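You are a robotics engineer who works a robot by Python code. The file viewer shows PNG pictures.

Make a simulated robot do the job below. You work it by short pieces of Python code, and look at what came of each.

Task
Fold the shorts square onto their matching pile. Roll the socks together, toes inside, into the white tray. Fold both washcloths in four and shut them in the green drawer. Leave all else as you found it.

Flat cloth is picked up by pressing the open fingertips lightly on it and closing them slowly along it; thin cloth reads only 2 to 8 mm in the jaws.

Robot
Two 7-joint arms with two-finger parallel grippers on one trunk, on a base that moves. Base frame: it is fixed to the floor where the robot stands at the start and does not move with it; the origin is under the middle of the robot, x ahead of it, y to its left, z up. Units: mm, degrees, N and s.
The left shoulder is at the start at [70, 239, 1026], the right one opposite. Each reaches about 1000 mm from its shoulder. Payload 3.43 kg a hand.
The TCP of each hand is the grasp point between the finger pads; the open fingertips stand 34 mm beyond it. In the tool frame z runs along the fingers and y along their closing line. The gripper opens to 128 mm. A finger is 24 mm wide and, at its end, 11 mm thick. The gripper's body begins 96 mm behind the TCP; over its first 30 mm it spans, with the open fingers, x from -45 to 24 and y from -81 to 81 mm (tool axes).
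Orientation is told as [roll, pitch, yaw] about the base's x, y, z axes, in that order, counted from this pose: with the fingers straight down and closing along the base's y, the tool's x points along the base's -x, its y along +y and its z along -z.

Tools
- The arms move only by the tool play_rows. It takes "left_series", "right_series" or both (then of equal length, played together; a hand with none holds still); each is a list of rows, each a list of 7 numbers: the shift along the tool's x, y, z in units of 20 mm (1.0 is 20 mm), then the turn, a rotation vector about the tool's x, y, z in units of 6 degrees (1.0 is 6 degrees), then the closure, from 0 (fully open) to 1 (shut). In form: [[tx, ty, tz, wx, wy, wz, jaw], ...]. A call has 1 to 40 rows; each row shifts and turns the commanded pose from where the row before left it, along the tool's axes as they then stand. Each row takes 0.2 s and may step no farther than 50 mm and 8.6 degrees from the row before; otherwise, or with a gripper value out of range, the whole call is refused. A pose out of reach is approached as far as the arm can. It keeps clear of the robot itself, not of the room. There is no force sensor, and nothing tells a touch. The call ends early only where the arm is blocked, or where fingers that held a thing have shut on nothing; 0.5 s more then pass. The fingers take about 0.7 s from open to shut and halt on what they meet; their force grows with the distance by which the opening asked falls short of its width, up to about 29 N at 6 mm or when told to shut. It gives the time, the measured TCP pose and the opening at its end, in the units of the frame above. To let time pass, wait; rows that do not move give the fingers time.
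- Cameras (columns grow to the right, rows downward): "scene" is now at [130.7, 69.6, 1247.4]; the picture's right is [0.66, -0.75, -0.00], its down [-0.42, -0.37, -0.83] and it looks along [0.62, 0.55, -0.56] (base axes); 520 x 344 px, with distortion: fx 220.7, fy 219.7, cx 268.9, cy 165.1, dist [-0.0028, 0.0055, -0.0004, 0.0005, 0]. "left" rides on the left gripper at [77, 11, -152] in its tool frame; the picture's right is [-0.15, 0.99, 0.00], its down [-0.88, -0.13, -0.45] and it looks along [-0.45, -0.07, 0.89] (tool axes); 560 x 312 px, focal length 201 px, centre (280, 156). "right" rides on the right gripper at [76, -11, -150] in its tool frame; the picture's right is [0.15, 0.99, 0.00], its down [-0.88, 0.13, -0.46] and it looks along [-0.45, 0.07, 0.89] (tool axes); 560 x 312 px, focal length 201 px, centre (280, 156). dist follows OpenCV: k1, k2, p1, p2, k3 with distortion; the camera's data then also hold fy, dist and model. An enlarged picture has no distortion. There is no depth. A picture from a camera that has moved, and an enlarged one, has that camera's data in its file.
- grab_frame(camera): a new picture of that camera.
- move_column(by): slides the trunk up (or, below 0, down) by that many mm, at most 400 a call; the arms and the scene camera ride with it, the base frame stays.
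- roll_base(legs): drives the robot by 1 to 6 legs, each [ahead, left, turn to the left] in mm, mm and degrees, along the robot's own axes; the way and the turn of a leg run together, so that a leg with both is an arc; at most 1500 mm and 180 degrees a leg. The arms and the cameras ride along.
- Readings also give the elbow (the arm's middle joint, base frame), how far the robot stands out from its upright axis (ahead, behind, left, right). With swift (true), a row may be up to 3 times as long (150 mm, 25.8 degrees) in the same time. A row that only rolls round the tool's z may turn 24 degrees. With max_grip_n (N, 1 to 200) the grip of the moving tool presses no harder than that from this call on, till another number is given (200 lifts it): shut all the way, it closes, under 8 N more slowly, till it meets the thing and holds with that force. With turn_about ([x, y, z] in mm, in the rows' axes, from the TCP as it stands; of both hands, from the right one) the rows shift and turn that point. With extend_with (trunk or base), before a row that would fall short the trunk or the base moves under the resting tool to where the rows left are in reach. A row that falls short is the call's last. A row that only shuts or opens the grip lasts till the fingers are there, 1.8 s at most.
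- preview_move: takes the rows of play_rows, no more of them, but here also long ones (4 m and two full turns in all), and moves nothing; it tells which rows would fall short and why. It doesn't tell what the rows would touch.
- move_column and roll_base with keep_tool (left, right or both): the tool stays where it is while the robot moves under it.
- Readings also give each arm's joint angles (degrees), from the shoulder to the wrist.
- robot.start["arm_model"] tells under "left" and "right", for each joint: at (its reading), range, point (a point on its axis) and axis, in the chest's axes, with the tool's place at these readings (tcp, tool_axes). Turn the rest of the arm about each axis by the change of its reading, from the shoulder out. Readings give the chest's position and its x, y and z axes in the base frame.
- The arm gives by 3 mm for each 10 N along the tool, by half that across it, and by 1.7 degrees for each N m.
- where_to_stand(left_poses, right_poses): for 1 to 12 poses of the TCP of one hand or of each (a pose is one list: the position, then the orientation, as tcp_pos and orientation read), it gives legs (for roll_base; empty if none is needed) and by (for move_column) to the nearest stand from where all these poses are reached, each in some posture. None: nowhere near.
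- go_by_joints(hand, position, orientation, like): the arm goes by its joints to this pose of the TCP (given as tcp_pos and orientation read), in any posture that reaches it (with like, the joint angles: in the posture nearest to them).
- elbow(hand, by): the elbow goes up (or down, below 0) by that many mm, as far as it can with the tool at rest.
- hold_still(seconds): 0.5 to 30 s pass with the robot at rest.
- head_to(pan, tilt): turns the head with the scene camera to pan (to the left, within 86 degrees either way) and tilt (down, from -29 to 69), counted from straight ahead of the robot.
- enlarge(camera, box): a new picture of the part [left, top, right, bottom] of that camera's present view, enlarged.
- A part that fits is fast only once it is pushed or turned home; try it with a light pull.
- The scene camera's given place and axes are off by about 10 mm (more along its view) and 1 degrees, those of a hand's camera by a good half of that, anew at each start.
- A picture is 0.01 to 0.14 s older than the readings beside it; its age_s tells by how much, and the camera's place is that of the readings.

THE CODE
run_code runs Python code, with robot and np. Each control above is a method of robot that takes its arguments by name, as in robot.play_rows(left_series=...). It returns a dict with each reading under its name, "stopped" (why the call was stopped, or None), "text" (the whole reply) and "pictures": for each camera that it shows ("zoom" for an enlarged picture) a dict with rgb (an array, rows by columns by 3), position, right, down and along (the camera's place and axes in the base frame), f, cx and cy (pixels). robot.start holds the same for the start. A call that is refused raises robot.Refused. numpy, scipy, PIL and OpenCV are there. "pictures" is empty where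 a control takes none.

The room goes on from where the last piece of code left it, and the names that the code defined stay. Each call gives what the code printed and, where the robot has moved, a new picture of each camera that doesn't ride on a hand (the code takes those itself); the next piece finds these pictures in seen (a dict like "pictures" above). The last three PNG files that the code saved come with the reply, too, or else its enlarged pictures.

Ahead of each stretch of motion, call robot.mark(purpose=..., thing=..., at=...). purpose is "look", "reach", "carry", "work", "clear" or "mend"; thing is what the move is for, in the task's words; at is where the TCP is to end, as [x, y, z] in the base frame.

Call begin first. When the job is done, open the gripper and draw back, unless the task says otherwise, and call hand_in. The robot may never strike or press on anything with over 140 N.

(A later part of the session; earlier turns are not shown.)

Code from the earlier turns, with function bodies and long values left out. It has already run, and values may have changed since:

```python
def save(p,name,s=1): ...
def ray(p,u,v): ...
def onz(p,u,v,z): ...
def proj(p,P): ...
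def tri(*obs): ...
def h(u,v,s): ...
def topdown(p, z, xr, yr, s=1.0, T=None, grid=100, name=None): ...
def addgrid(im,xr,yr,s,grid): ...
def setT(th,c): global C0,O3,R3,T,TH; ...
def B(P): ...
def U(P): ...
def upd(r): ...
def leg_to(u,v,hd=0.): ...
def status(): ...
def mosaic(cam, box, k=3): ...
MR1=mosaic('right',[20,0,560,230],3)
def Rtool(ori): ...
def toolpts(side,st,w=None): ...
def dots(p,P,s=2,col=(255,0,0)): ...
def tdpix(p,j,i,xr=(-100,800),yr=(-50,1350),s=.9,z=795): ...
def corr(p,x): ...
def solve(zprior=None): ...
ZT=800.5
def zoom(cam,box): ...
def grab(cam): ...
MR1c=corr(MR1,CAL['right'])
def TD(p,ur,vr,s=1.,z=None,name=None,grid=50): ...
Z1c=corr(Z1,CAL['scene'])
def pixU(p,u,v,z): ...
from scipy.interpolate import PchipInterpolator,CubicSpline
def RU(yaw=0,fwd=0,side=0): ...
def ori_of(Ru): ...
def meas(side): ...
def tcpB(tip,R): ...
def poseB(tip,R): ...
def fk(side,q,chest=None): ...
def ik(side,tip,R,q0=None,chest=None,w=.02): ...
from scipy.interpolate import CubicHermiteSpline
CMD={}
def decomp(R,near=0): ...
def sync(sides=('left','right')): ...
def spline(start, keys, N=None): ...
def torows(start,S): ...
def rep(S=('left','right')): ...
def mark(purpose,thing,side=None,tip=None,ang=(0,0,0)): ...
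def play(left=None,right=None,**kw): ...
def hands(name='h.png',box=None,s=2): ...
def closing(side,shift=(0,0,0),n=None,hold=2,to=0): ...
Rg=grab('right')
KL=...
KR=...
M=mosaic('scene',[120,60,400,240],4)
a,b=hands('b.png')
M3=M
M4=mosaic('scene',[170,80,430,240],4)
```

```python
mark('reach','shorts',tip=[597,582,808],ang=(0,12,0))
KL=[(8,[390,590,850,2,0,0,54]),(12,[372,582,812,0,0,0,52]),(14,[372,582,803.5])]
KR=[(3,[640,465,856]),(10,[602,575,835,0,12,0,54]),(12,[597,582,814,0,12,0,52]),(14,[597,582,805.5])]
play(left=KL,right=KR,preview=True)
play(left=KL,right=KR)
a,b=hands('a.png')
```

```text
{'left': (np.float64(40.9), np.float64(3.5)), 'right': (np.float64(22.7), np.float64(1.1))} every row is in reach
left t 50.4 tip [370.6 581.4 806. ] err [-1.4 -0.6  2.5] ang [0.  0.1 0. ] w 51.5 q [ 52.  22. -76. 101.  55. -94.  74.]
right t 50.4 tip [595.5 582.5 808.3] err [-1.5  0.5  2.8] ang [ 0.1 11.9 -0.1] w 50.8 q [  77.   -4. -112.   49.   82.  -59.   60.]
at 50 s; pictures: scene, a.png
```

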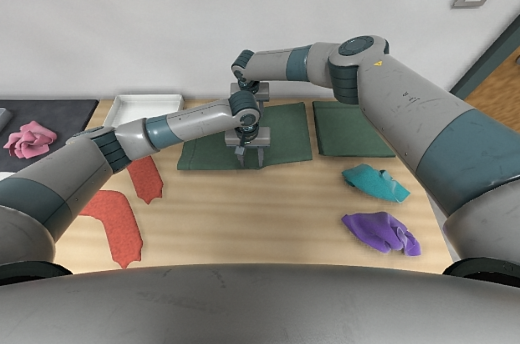

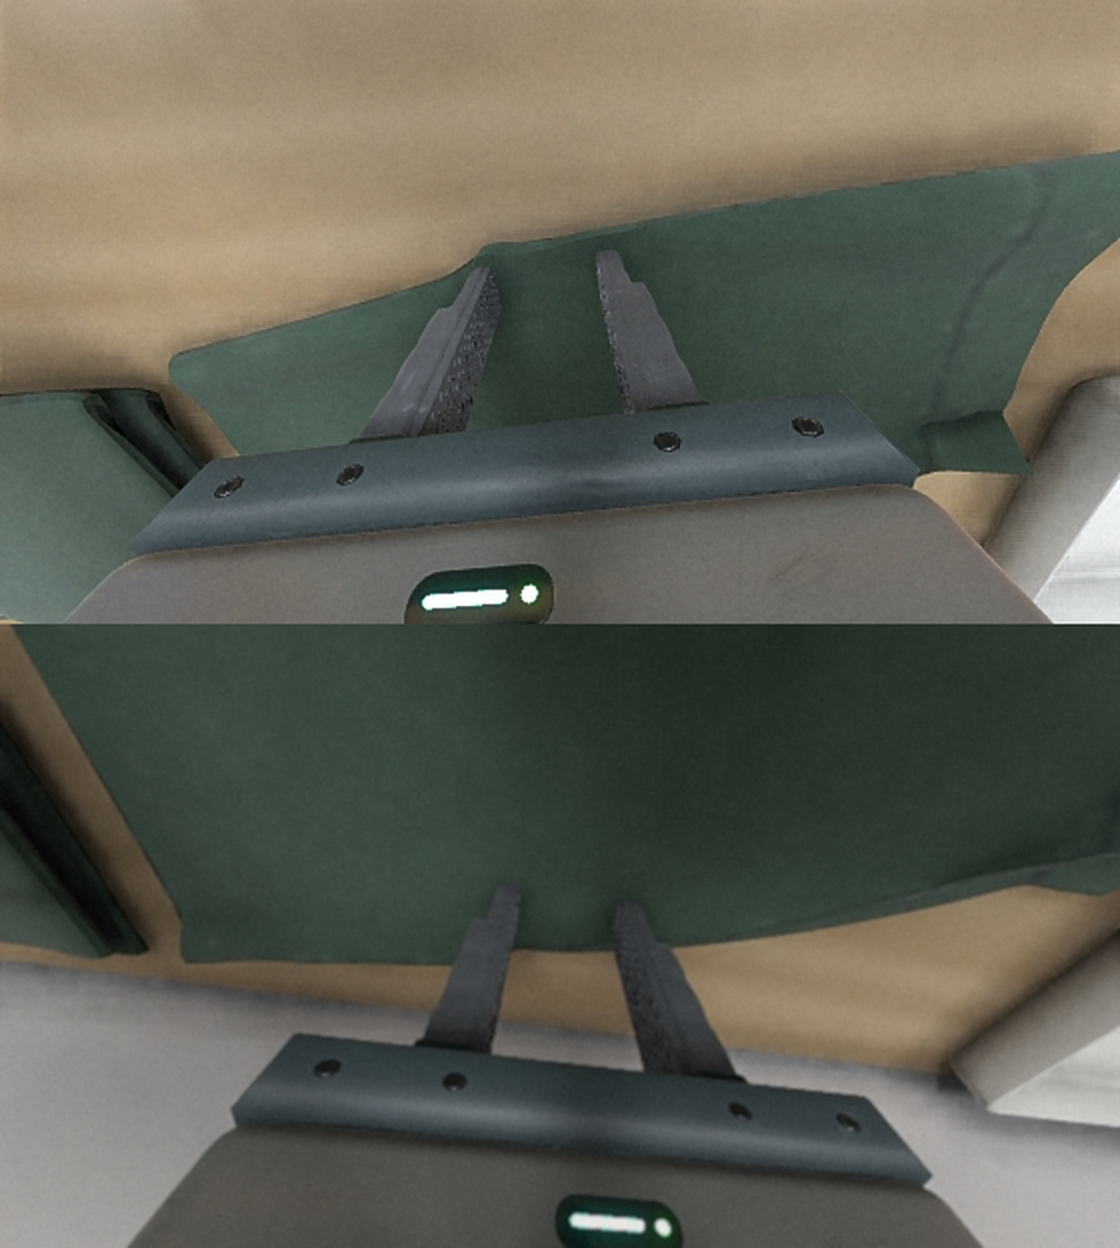

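```python
play(left=closing('left'),right=closing('right'))
a,b=hands('a.png',[160,70,400,204])
```

```text
left t 59.8 tip [370.9 582.1 806.7] err [-1.1  0.1  3.2] ang [-0.2  0.3 -0.2] w 9.4 q [ 52.  22. -76. 101.  55. -94.  74.]
right t 59.8 tip [595.7 582.  809.3] err [-1.3  0.   3.8] ang [ 0.1 12.2 -0.1] w 2.9 q [  78.   -4. -113.   49.   84.  -58.   60.]
at 60 s; pictures: scene, a.png
```

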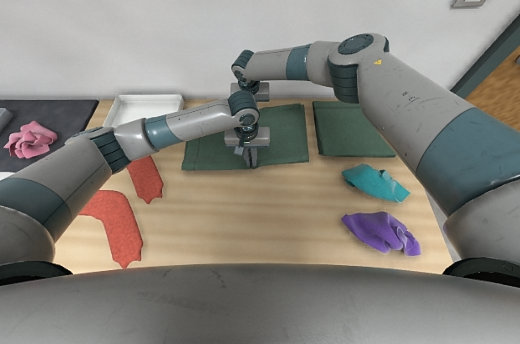

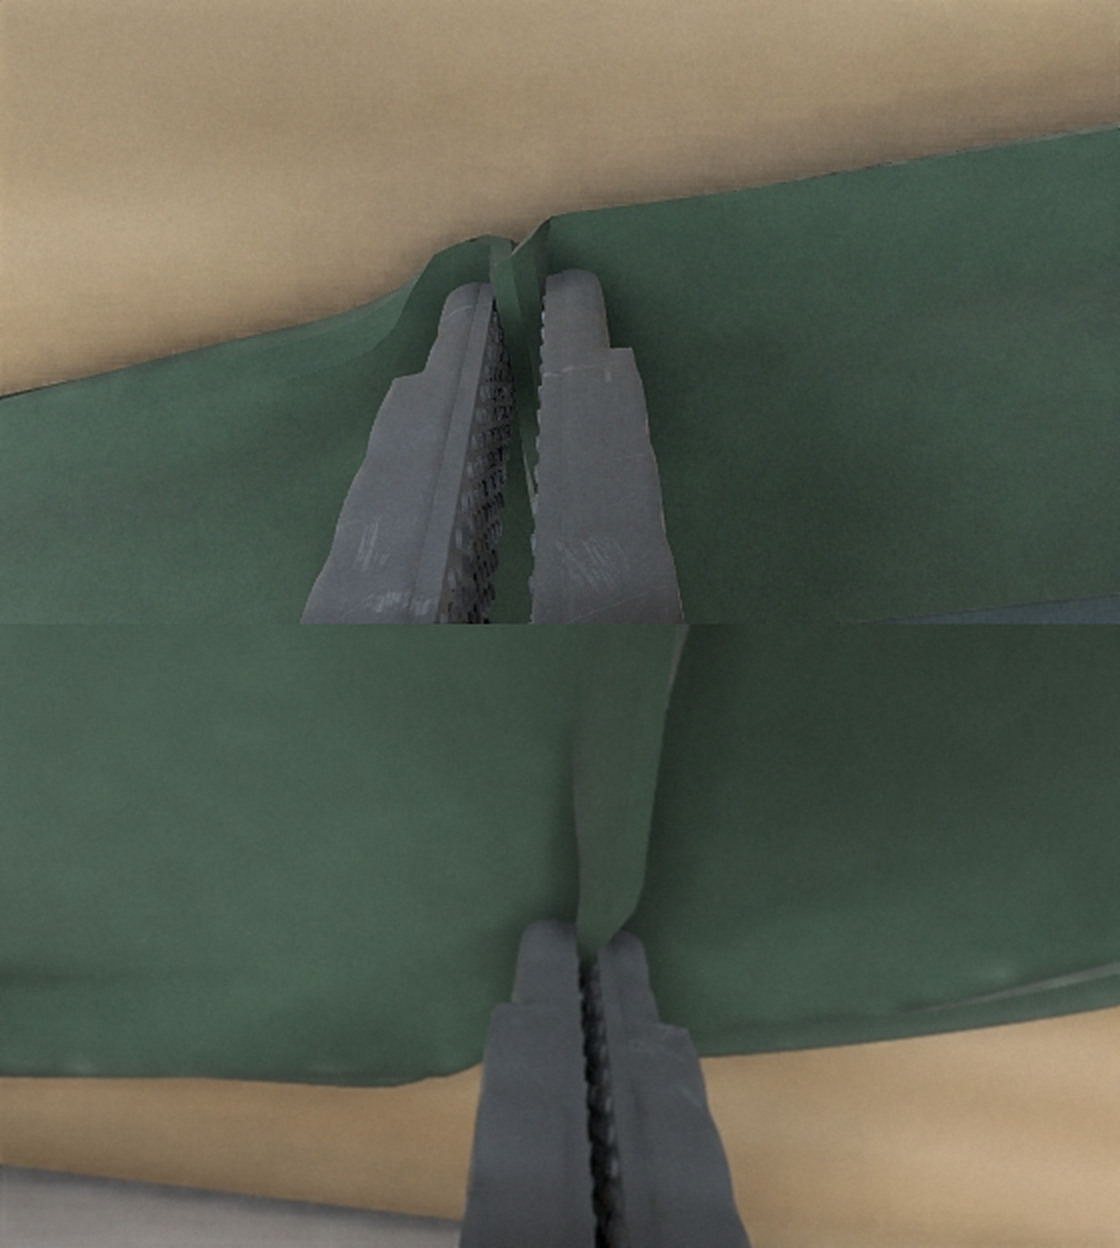

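```python
M=mosaic('scene',[160,70,340,190],6);save(M,'a.png')
TD(M,(300,720),(320,900),1.6,z=ZT+6,name='b.png')
b=zoom('right',[230,100,350,190]);save(b,'c.png',2)
```

```text
at 60 s; pictures: a.png, b.png, c.png
```

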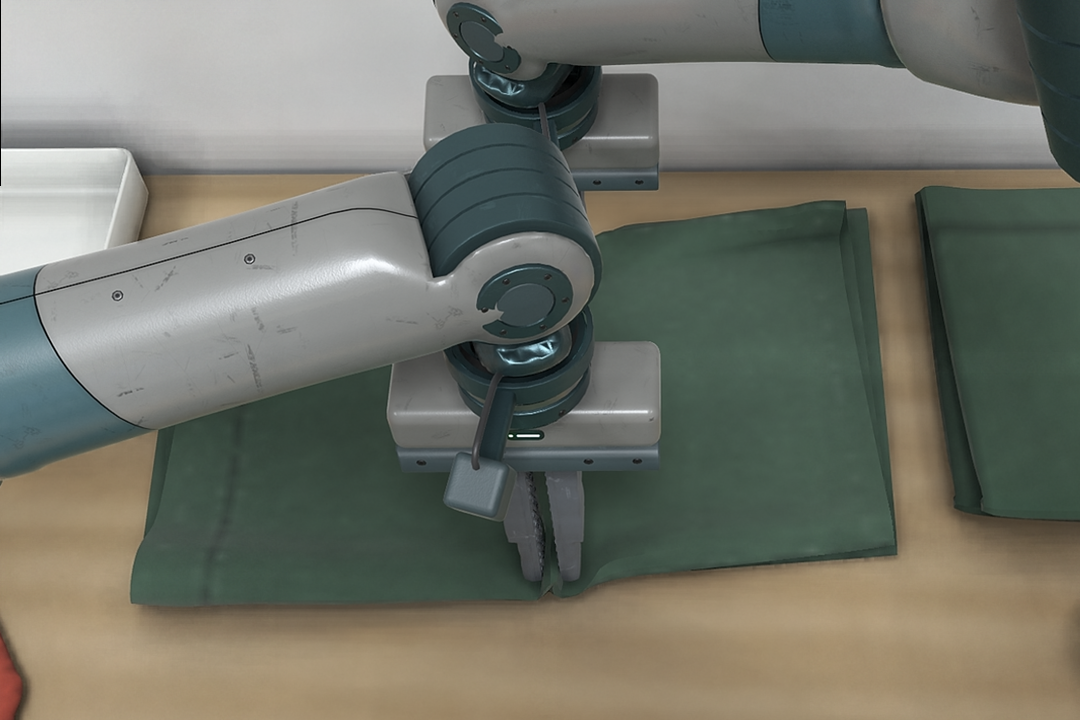

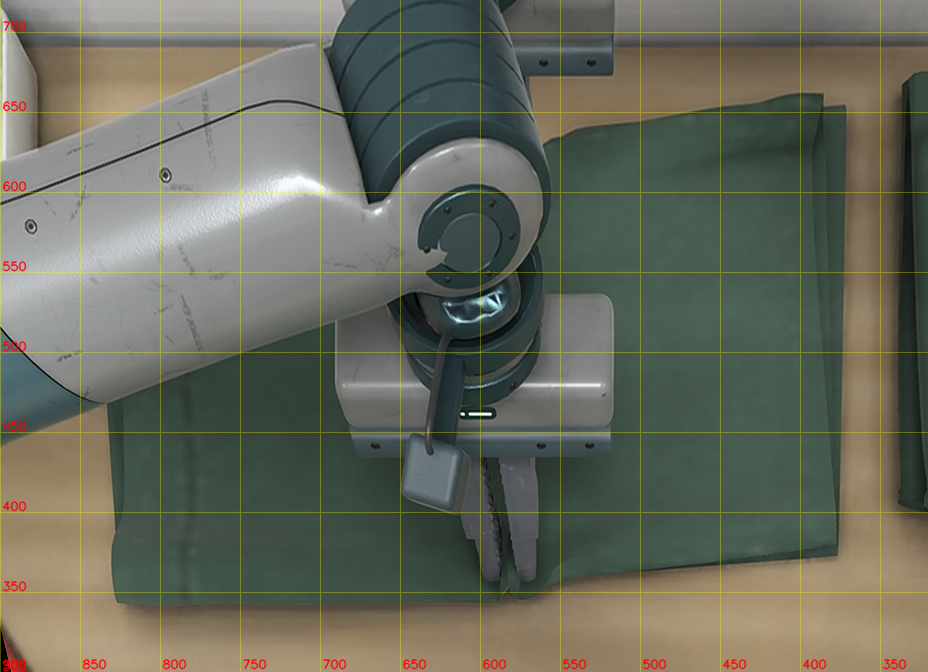

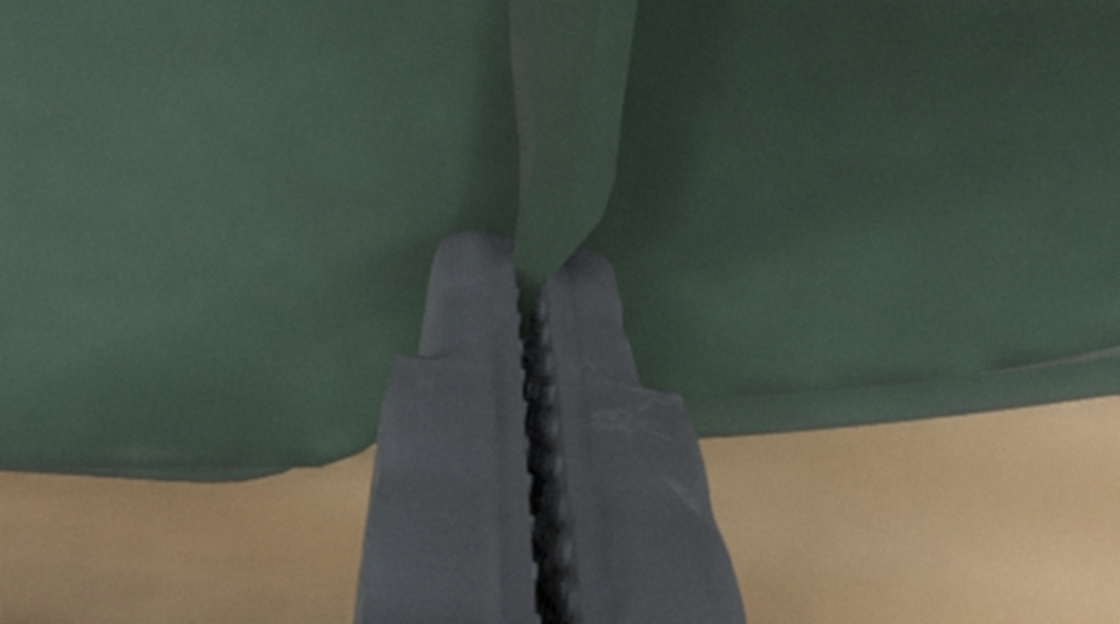

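```python
mark('mend','shorts',tip=[572,582,812],ang=(0,12,0))
play(right=[(5,[571,582,813])])
b=zoom('right',[200,90,400,202]);save(b,'a.png',2)
TD(b,(520,700),(480,680),4,z=ZT+4,name='b.png',grid=20);
```

```text
right t 61.6 tip [569.7 582.5 815.3] err [-1.3  0.5  2.3] ang [ 0.1 12.2  0. ] w 2.7 q [  80.   -1. -114.   59.   80.  -59.   68.]
at 62 s; pictures: scene, a.png, b.png
```

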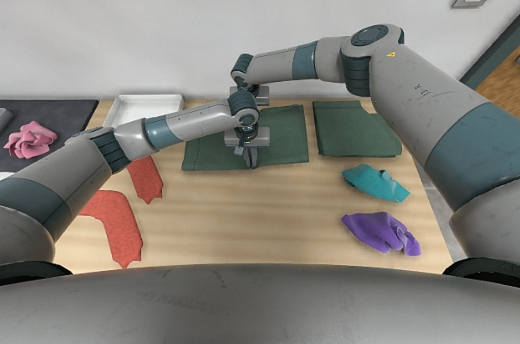

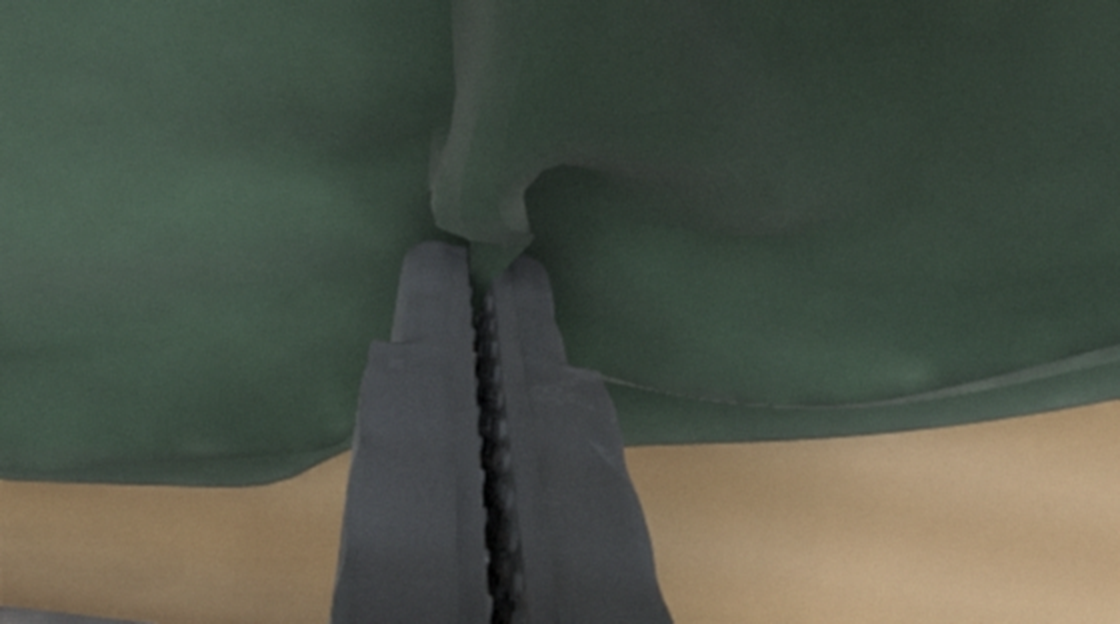

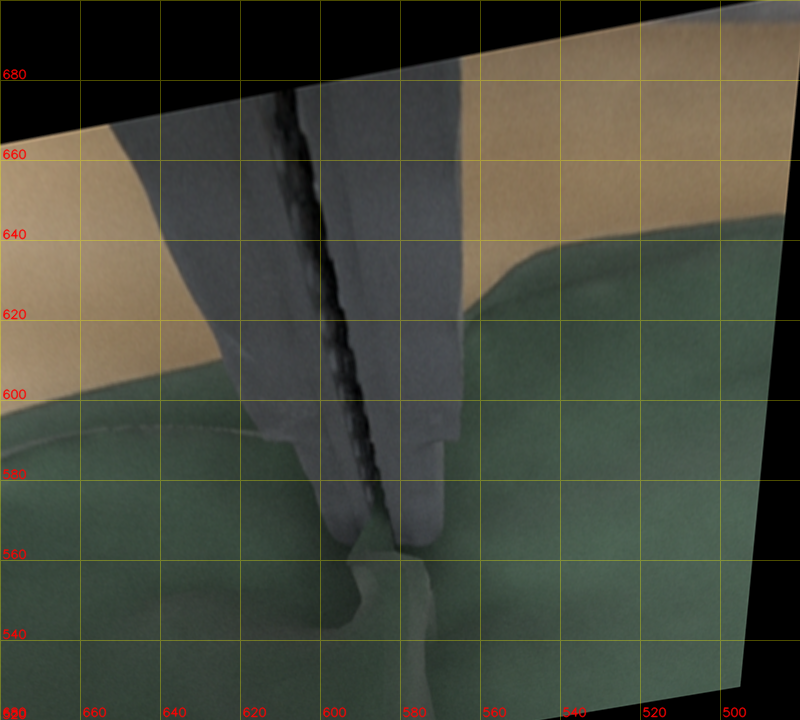

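```python
sync(['right'])
play(right=[(3,[571,582,817,0,12,0,30]),(8,[617,586,830,0,12,0,44])])
b=zoom('right',[200,90,400,202]);save(b,'a.png',2)
TD(b,(520,700),(480,680),4,z=ZT+4,name='b.png',grid=20);
```

```text
right t 63.6 tip [616.9 586.  829.6] err [-0.1  0.  -0.4] ang [ 0.1 11.8 -0.2] w 43.7 q [  78.   -6. -110.   42.   85.  -61.   54.]
at 64 s; pictures: scene, a.png, b.png
```

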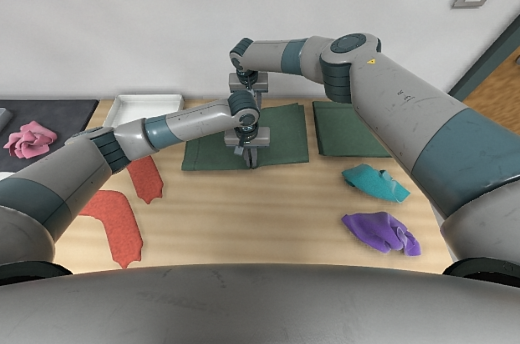

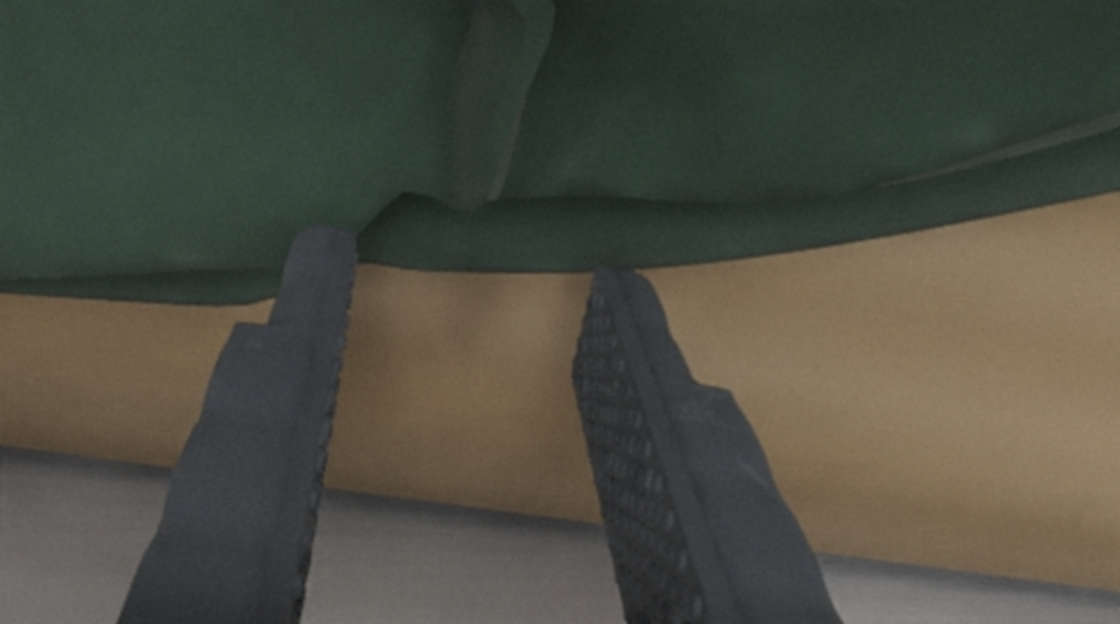

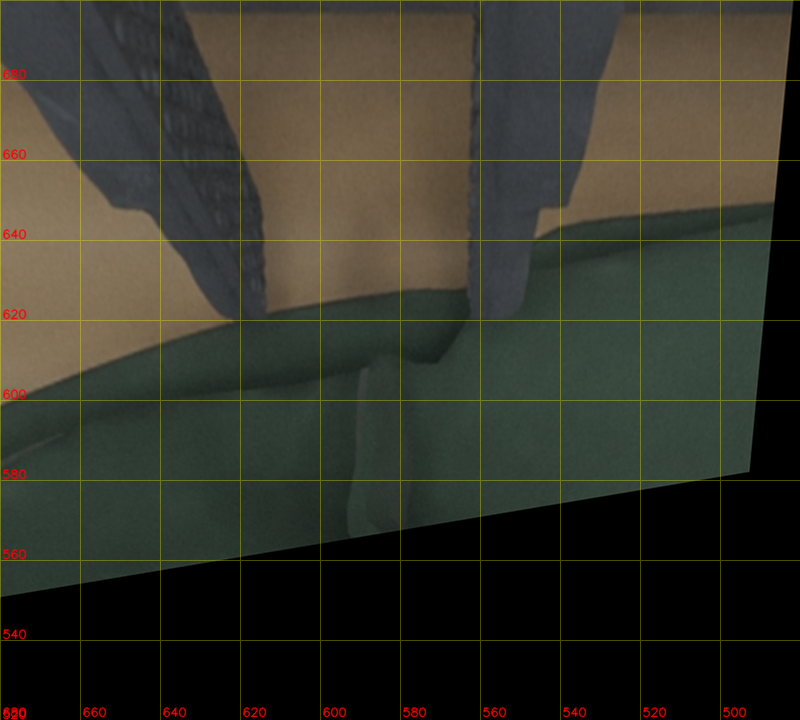

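```python
def closing(side,shift=(0,0,0),n=None,hold=1,to=0):
    c=CMD[side].copy();w=c[6];n=n or int(np.ceil((w-to)/5.));S=[]
    for i in range(1,n+1):
        s=c.copy();s[:3]+=np.array(shift)*i/n;s[6]=w+(to-w)*i/n;S.append(s)
    return np.array(S+[S[-1]]*hold)
mark('reach','shorts',tip=[622,590,804],ang=(7,8,0))
play(right=[(4,[622,590,809,7,8,0,39]),(6,[622,590,802])])
b1=zoom('right',[200,90,400,202])
play(right=closing('right',(0,0,.8)))
b=zoom('right',[200,90,400,202]);save(np.vstack([b1['rgb'],b['rgb']]),'a.png',2)
```

```text
right t 67.2 tip [623.6 590.7 804.3] err [1.6 0.7 2.3] ang [ 7.   8.2 -0.3] w 38.1 q [ 66. -19. -53.  12.  37. -70.  24.]
STOPPED stopped in row 7 (right hand): the held thing left the tool; the commanded pose is now the measured one
clock: 71.6
left_tcp_pos: [804.3, 832.5, 842.2]
left_orientation: [-0.2, -0.2, 22.8]
left_gripper_width: 7.0
left_joint angles: [52.2, 21.8, -76.2, 101.6, 55.2, -94.5, 73.7]
left_elbow: [566.0, 1075.0, 1071.0]
right_tcp_pos: [1029.4, 937.2, 838.7]
right_orientation: [-1.4, -7.8, 30.2]
right_gripper_width: 6.6
right_joint angles: [68.3, -21.2, -49.0, 5.7, 35.3, -67.1, 21.0]
right_elbow: [774.0, 695.0, 1192.0]
right joints allow a turn about the tool's z of: [150.0, -200.0]
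trunk travel left (down, up): [-796.0, 144.0]
robot x, y, heading: [344.1, 578.4, 23.0]
stands out: [800.0, 300.0, 440.0, 320.0]
chest position: [349.2, 581.9, 1315.7]
chest axes: [[0.9197, 0.3926, -0.0041], [-0.3926, 0.9197, -0.0011], [0.0033, 0.0026, 1.0]]
head pan, tilt: [0.1, 59.9]
stopped in row 7 (right hand): the held thing left the tool; the commanded pose is now the measured one
left t 71.6 tip [370.8 582.2 808.2] err [-1.2  0.2  4.7] ang [-0.2  0.2 -0.2] w 7.0 q [ 52.  22. -76. 102.  55. -94.  74.]
right t 71.6 tip [623.4 590.6 805. ] err [1.4 0.6 2.2] ang [ 7.1  7.9 -0.4] w 6.6 q [ 68. -21. -49.   6.  35. -67.  21.]
Traceback (most recent call last):
  File "code29", line 10, in <module>
    play(right=closing('right',(0,0,.8)))
    ~~~~^^^^^^^^^^^^^^^^^^^^^^^^^^^^^^^^^
  File "code14", line 12, in play
    return _play(left=left,right=right,**kw)
  File "code12", line 41, in play
    print(r['text']);rep();raise RuntimeError('stopped or off')
                           ^^^^^^^^^^^^^^^^^^^^^^^^^^^^^^^^^^^^
RuntimeError: stopped or off
at 72 s; pictures: scene, 174_zoom.png
```

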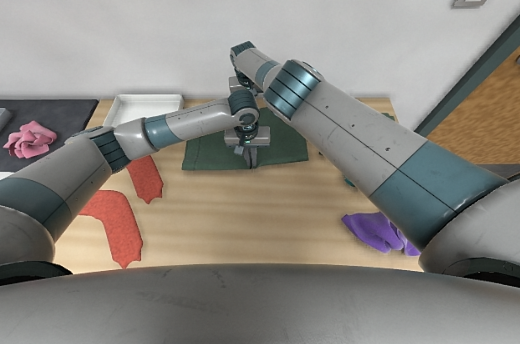

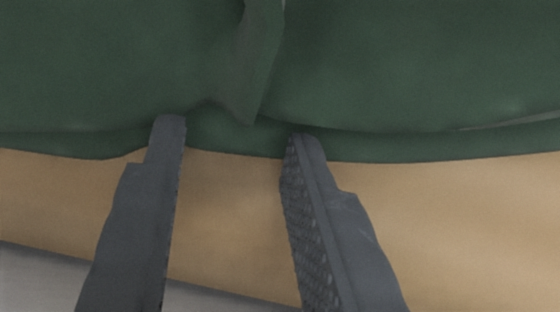

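```python
sync()
a=zoom('left',[190,80,370,180]);b=zoom('right',[200,100,380,200]);save(np.vstack([a['rgb'],b['rgb']]),'a.png',2)
print(CMD)
```

```text
{'left': array([370.8, 582.2, 808.2,  -0.2,   0.2,  -0.2,   0. ]), 'right': array([623.4, 590.6, 805. ,   7.1,   7.9,  -0.4,   0. ])}
at 72 s; pictures: a.png
```

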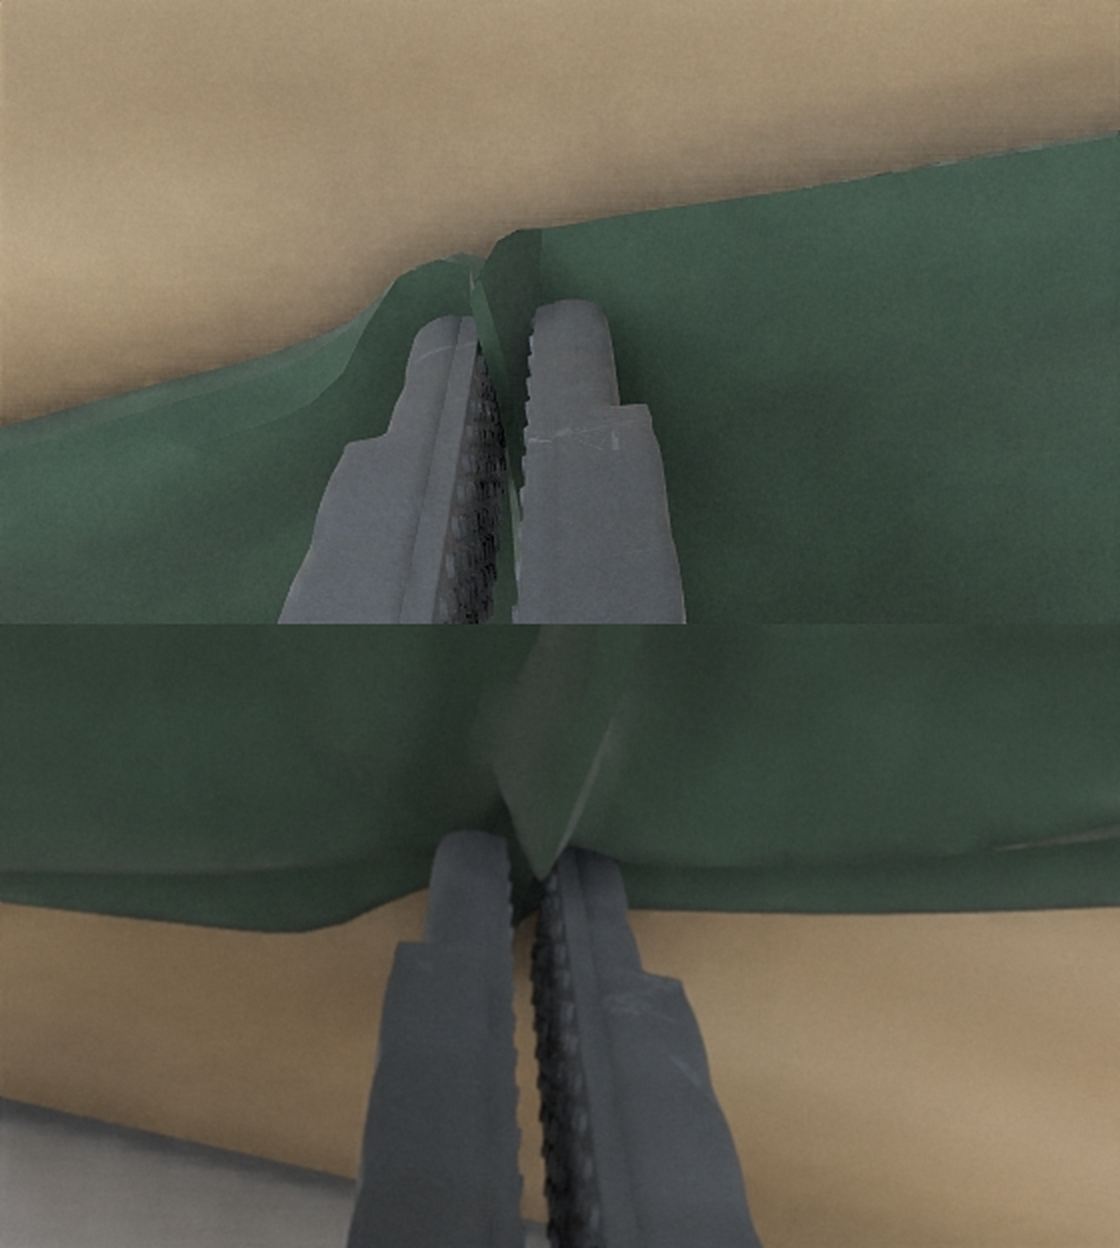

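```python
c=CMD['right'].copy();c[6]=0
play(right=np.array([c]))
mark('carry','shorts',tip=[615,304,1090],ang=(-90,25,0))
play(left=[(7,[368,582,870,0,0,0,0])],right=[(7,[616,588,868,5,14,0,0])])
a=zoom('left',[130,50,430,217]);b=zoom('right',[140,50,440,217]);save(np.vstack([a['rgb'],b['rgb']]),'a.png',2)
M=mosaic('scene',[160,50,340,190],5);save(M,'b.png')
```

```text
right t 76.8 tip [623.5 590.6 805.1] err [ 0.1 -0.   0.1] ang [ 7.1  7.9 -0.4] w 6.6 q [ 68. -21. -49.   6.  35. -67.  21.]
left t 79.2 tip [368.5 581.5 868.3] err [ 0.5 -0.5 -1.7] ang [-0.1 -0.2 -0.3] w 6.8 q [  56.   22.  -73.  107.   60. -101.   77.]
right t 79.2 tip [613.7 586.4 868.2] err [-2.3 -1.6  0.2] ang [ 5.2 14.  -0. ] w 6.5 q [ 59.  -6. -54.  53.  32. -87.  40.]
at 81 s; pictures: scene, a.png, b.png
```

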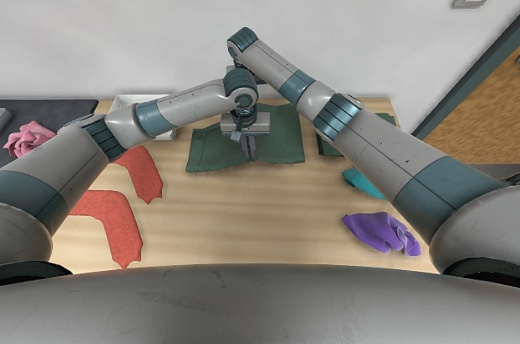

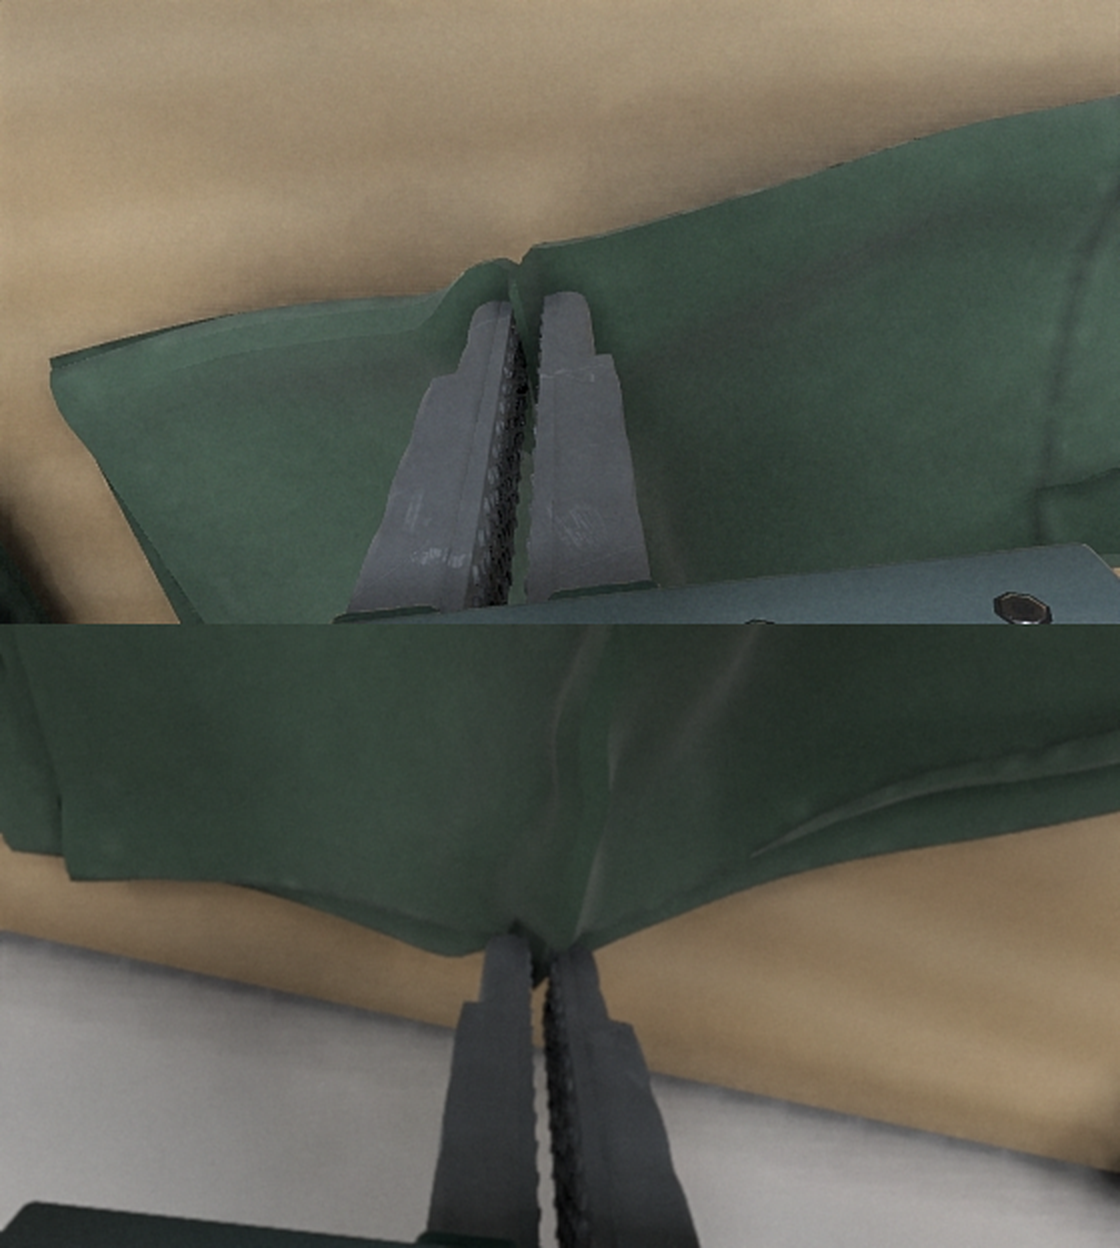

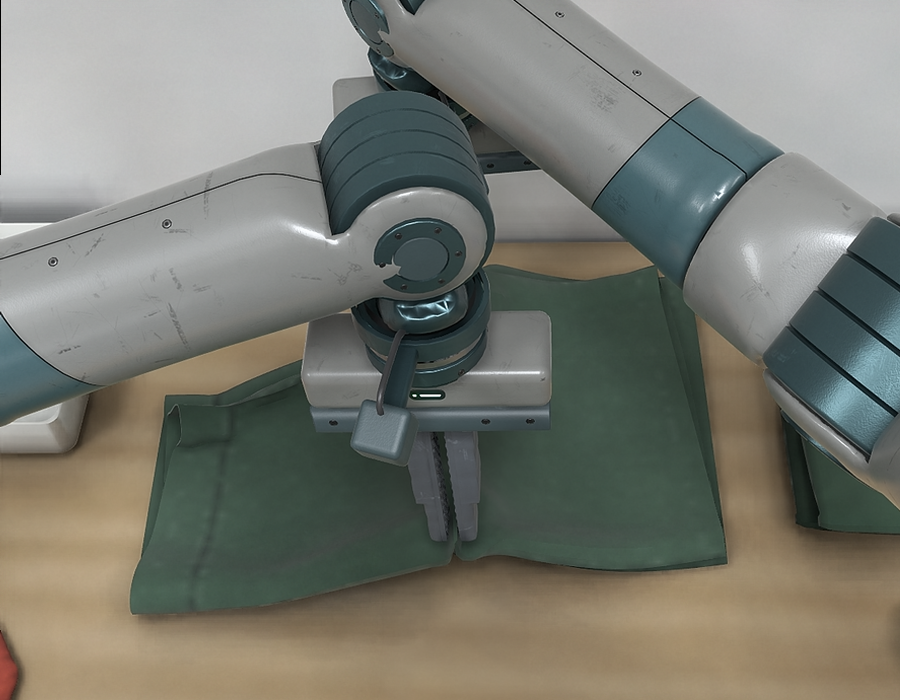

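```python
def pair(keys,N=None,start=None):
    # keys: (row,[um,vm,z,psi,d,yawL,fwdL,sideL,yawR,fwdR,sideR]); returns arrays for both hands
    l,r=CMD['left'],CMD['right'];dv=r[:2]-l[:2]
    st=np.r_[(l[:3]+r[:3])/2,np.degrees(np.arctan2(dv[1],dv[0])),np.linalg.norm(dv)/2,l[3:6],r[3:6]]
    ts=[0];ys=[st]
    for t,k in keys:
        k=list(k)+[None]*(11-len(k));ts.append(t);ys.append(np.array([ys[-1][i] if k[i] is None else k[i] for i in range(11)],float))
    ts=np.array(ts,float);ys=np.array(ys);d=PchipInterpolator(ts,ys).derivative()(ts);d[0]=0;d[-1]=0
    Y=CubicHermiteSpline(ts,ys,d)(np.arange(1,int(ts[-1])+1))
    e=np.c_[np.cos(np.radians(Y[:,3])),np.sin(np.radians(Y[:,3])),np.zeros(len(Y))]*Y[:,4:5]
    return np.c_[Y[:,:3]-e,Y[:,5:8],np.full(len(Y),l[6])],np.c_[Y[:,:3]+e,Y[:,8:11],np.full(len(Y),r[6])]
L,R=pair([(8,[485,583,1020,0,124,0,4,0,4,14,0]),(14,[490,560,1095,-20,124,-20,10,0,-16,18,-3]),(28,[560,400,1095,-90,124,-90,25,0,-86,25,-10])])
play(left=L,right=R,preview=True)
for sd,A in(('left',L),('right',R)):
    q=None
    for s_ in A[::4].tolist()+[A[-1].tolist()]:
        q,e=ik(sd,np.array(s_[:3]),RU(*s_[3:6]),q)
        print(sd,np.array(s_[:6]),q,round(e,1))
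```

```text
{'left': (np.float64(25.2), np.float64(6.9)), 'right': (np.float64(25.2), np.float64(6.5))} every row is in reach
left [367.7 582.  873.9   0.    0.1  -0. ] [  56.    22.2  -72.9  106.9   60.3 -100.9   76.8] 0.0
left [363.2 582.4 954.8   0.    1.9  -0. ] [  61.5   22.1  -69.1  113.5   66.5 -107.8   82.4] 0.0
left [ 361.2  584.3 1035.9   -0.9    4.8    0. ] [  68.5   21.4  -65.5  118.1   73.6 -113.    86.9] 0.0
left [ 369.4  599.3 1091.5  -15.8    8.9    0. ] [  75.6   23.6  -65.3  120.8   78.1 -113.    74.1] 0.0
left [ 399.7  603.1 1095.   -35.5   13.7    0. ] [  77.9   25.1  -68.2  119.6   73.9 -109.6   51.6] 0.0
left [ 468.7  579.9 1095.   -61.8   19.3    0. ] [  81.9   22.7  -74.2  110.3   67.5 -102.2   19.7] 0.0
left [ 538.8  539.4 1095.   -83.7   23.7    0. ] [ 85.4  16.8 -79.6  97.4  63.3 -94.6  -6.9] 0.0
left [ 560.  524. 1095.  -90.   25.    0.] [ 86.3  14.4 -81.   92.7  62.3 -92.2 -14.6] 0.0
right [615.7 587.9 873.9   5.   14.    0. ] [ 59.7  -6.9 -53.6  50.8  31.7 -86.9  39.3] 0.0
right [611.2 586.  954.8   4.6  14.    0. ] [ 63.6  -5.5 -51.5  59.   34.  -96.7  41.7] 0.0
right [ 609.2  579.2 1035.9    2.9   14.2   -0.2] [  68.5   -5.   -48.6   63.3   36.3 -104.8   44.1] 0.0
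right [ 608.   531.5 1091.5  -11.8   17.3   -2.4] [  69.4   -1.4  -44.4   72.3   33.6 -112.7   56.7] 0.0
right [ 601.7  459.2 1095.   -31.5   19.9   -4.8] [  69.5    9.1  -49.3   82.8   39.9 -113.    78.9] 0.0
right [ 585.8  361.3 1095.   -57.8   22.5   -7.4] [  67.7   21.6  -50.1   94.4   43.3 -113.   104.4] 0.0
right [ 566.   292.9 1095.   -79.7   24.5   -9.4] [  65.    30.   -48.4  102.4   44.1 -113.   124.3] 0.0
right [ 560.  276. 1095.  -86.   25.  -10.] [  64.1   32.   -47.6  104.4   44.1 -113.   129.9] 0.0
at 81 s; pictures: scene
```

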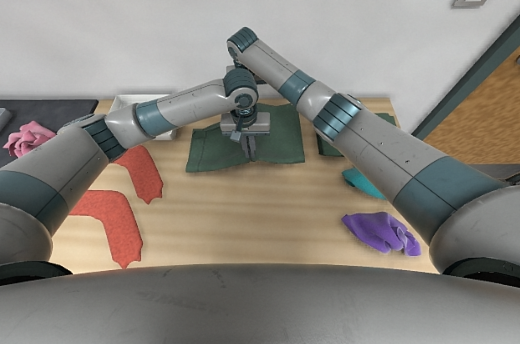

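```python
play(left=L,right=R)
upd(robot.roll_base(legs=[[0,-130,0]]));sync();status()
S=grab('scene');save(S,'a.png',2)
a,b=hands('b.png')
```

```text
left t 87.5 tip [ 560.1  523.5 1093. ] err [ 0.1 -0.5 -2. ] ang [-90.1  25.    0.2] w 5.6 q [ 92.  15. -89.  93.  67. -87. -11.]
right t 87.5 tip [ 556.8  274.2 1094.2] err [-3.2 -1.8 -0.8] ang [-85.8  25.2  -9.8] w 5.8 q [  74.   38.  -63.  106.   54. -104.  139.]
t 90.0 base uv [-148.9  399.8] hd 0.1 chest z 1315.7 head [0.1, 59.9] out [720.0, 300.0, 380.0, 570.0]
left [ 546.3  397.2 1124.2] ori [ 25.    0.1 -90. ] w 5.6 q [ 91.9  14.9 -88.7  93.4  67.1 -86.7 -11.3] elbow [ 340.5  719.5 1331. ]
right [ 543.1  152.9 1124.9] ori [ 24.5 -11.6 -86.1] w 5.8 q [  74.    38.5  -63.3  106.    54.2 -103.8  138.9] elbow [ 263.5  -82.  1233. ]
at 92 s; pictures: scene, a.png, b.png
```

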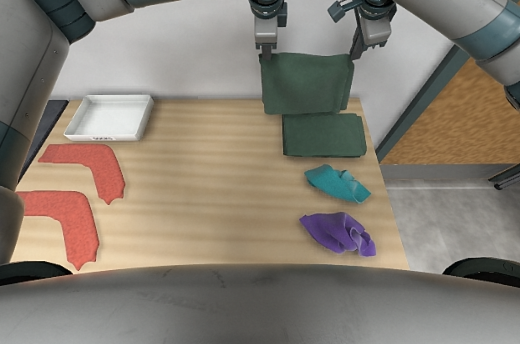

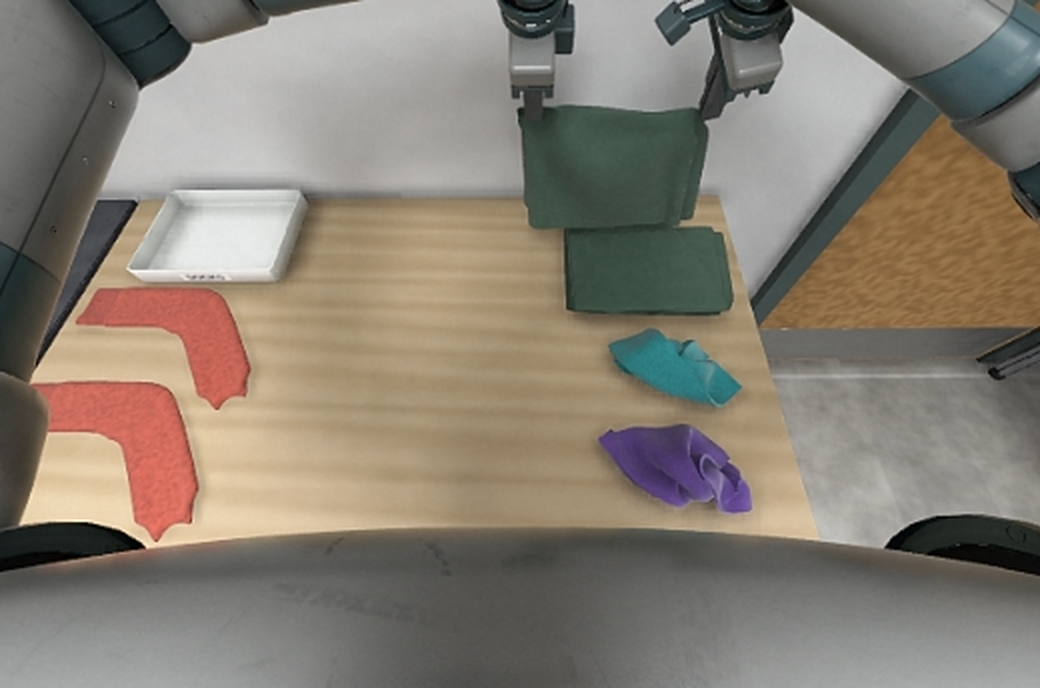

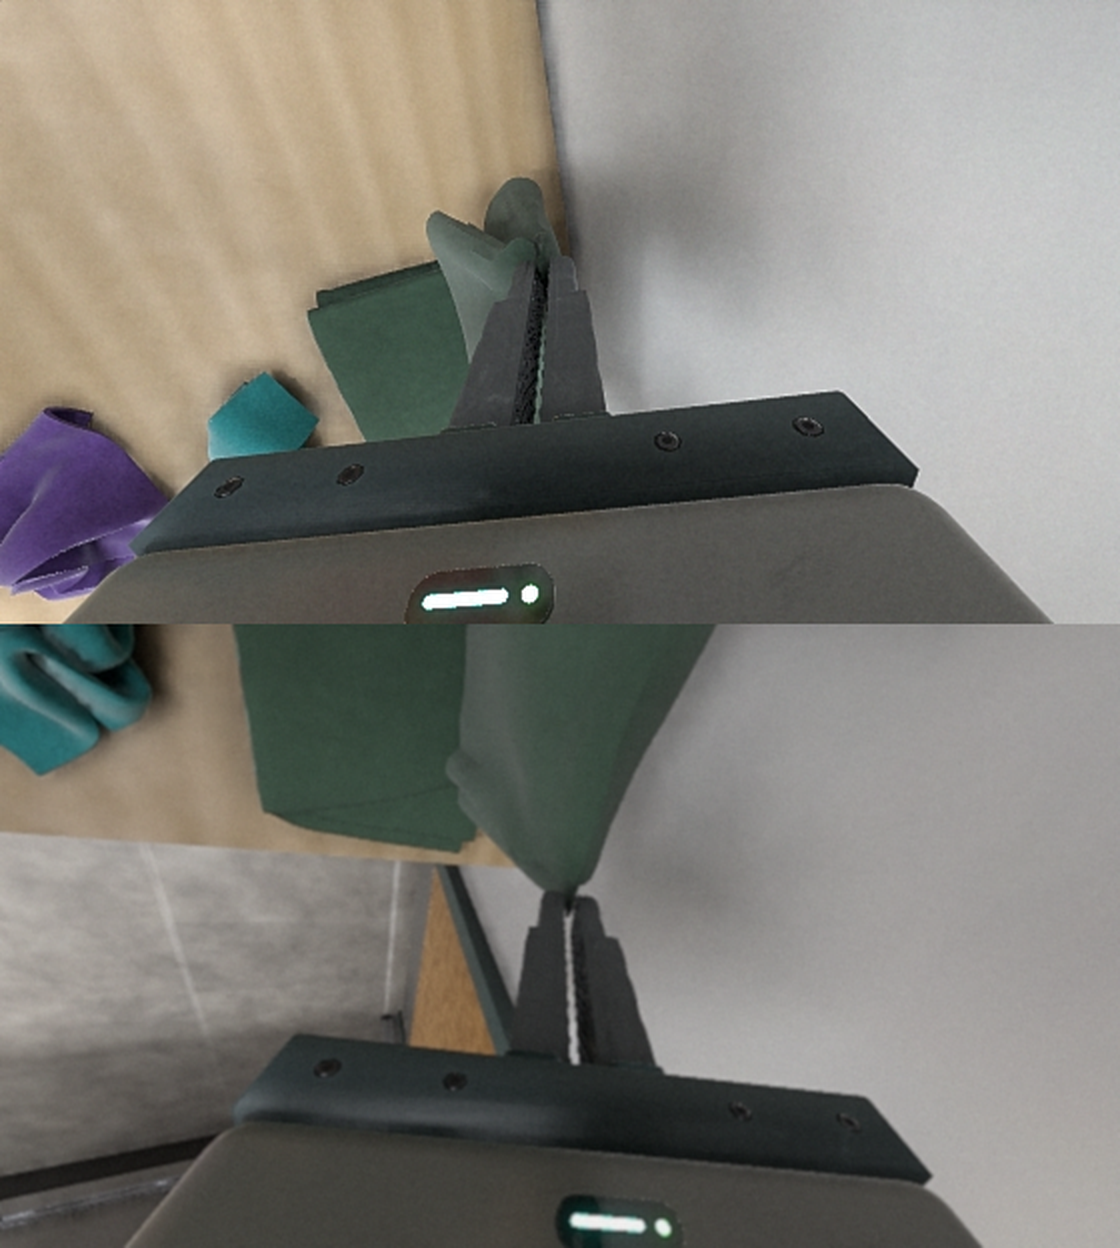

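```python
Zs=zoom('scene',[245,40,385,133]);Zl=zoom('left',[150,70,330,170]);Zr=zoom('right',[180,0,380,160])
save(Zs,'a.png',2);save(Zl,'b.png',2);save(Zr,'c.png',2)
def epi(p,u,v,q,zs):
    P=np.array([onz(p,u,v,z) for z in zs]);return [(U(a),b*2) for a,b in zip(P,proj(q,P))]
```

```text
at 92 s; pictures: a.png, b.png, c.png
```

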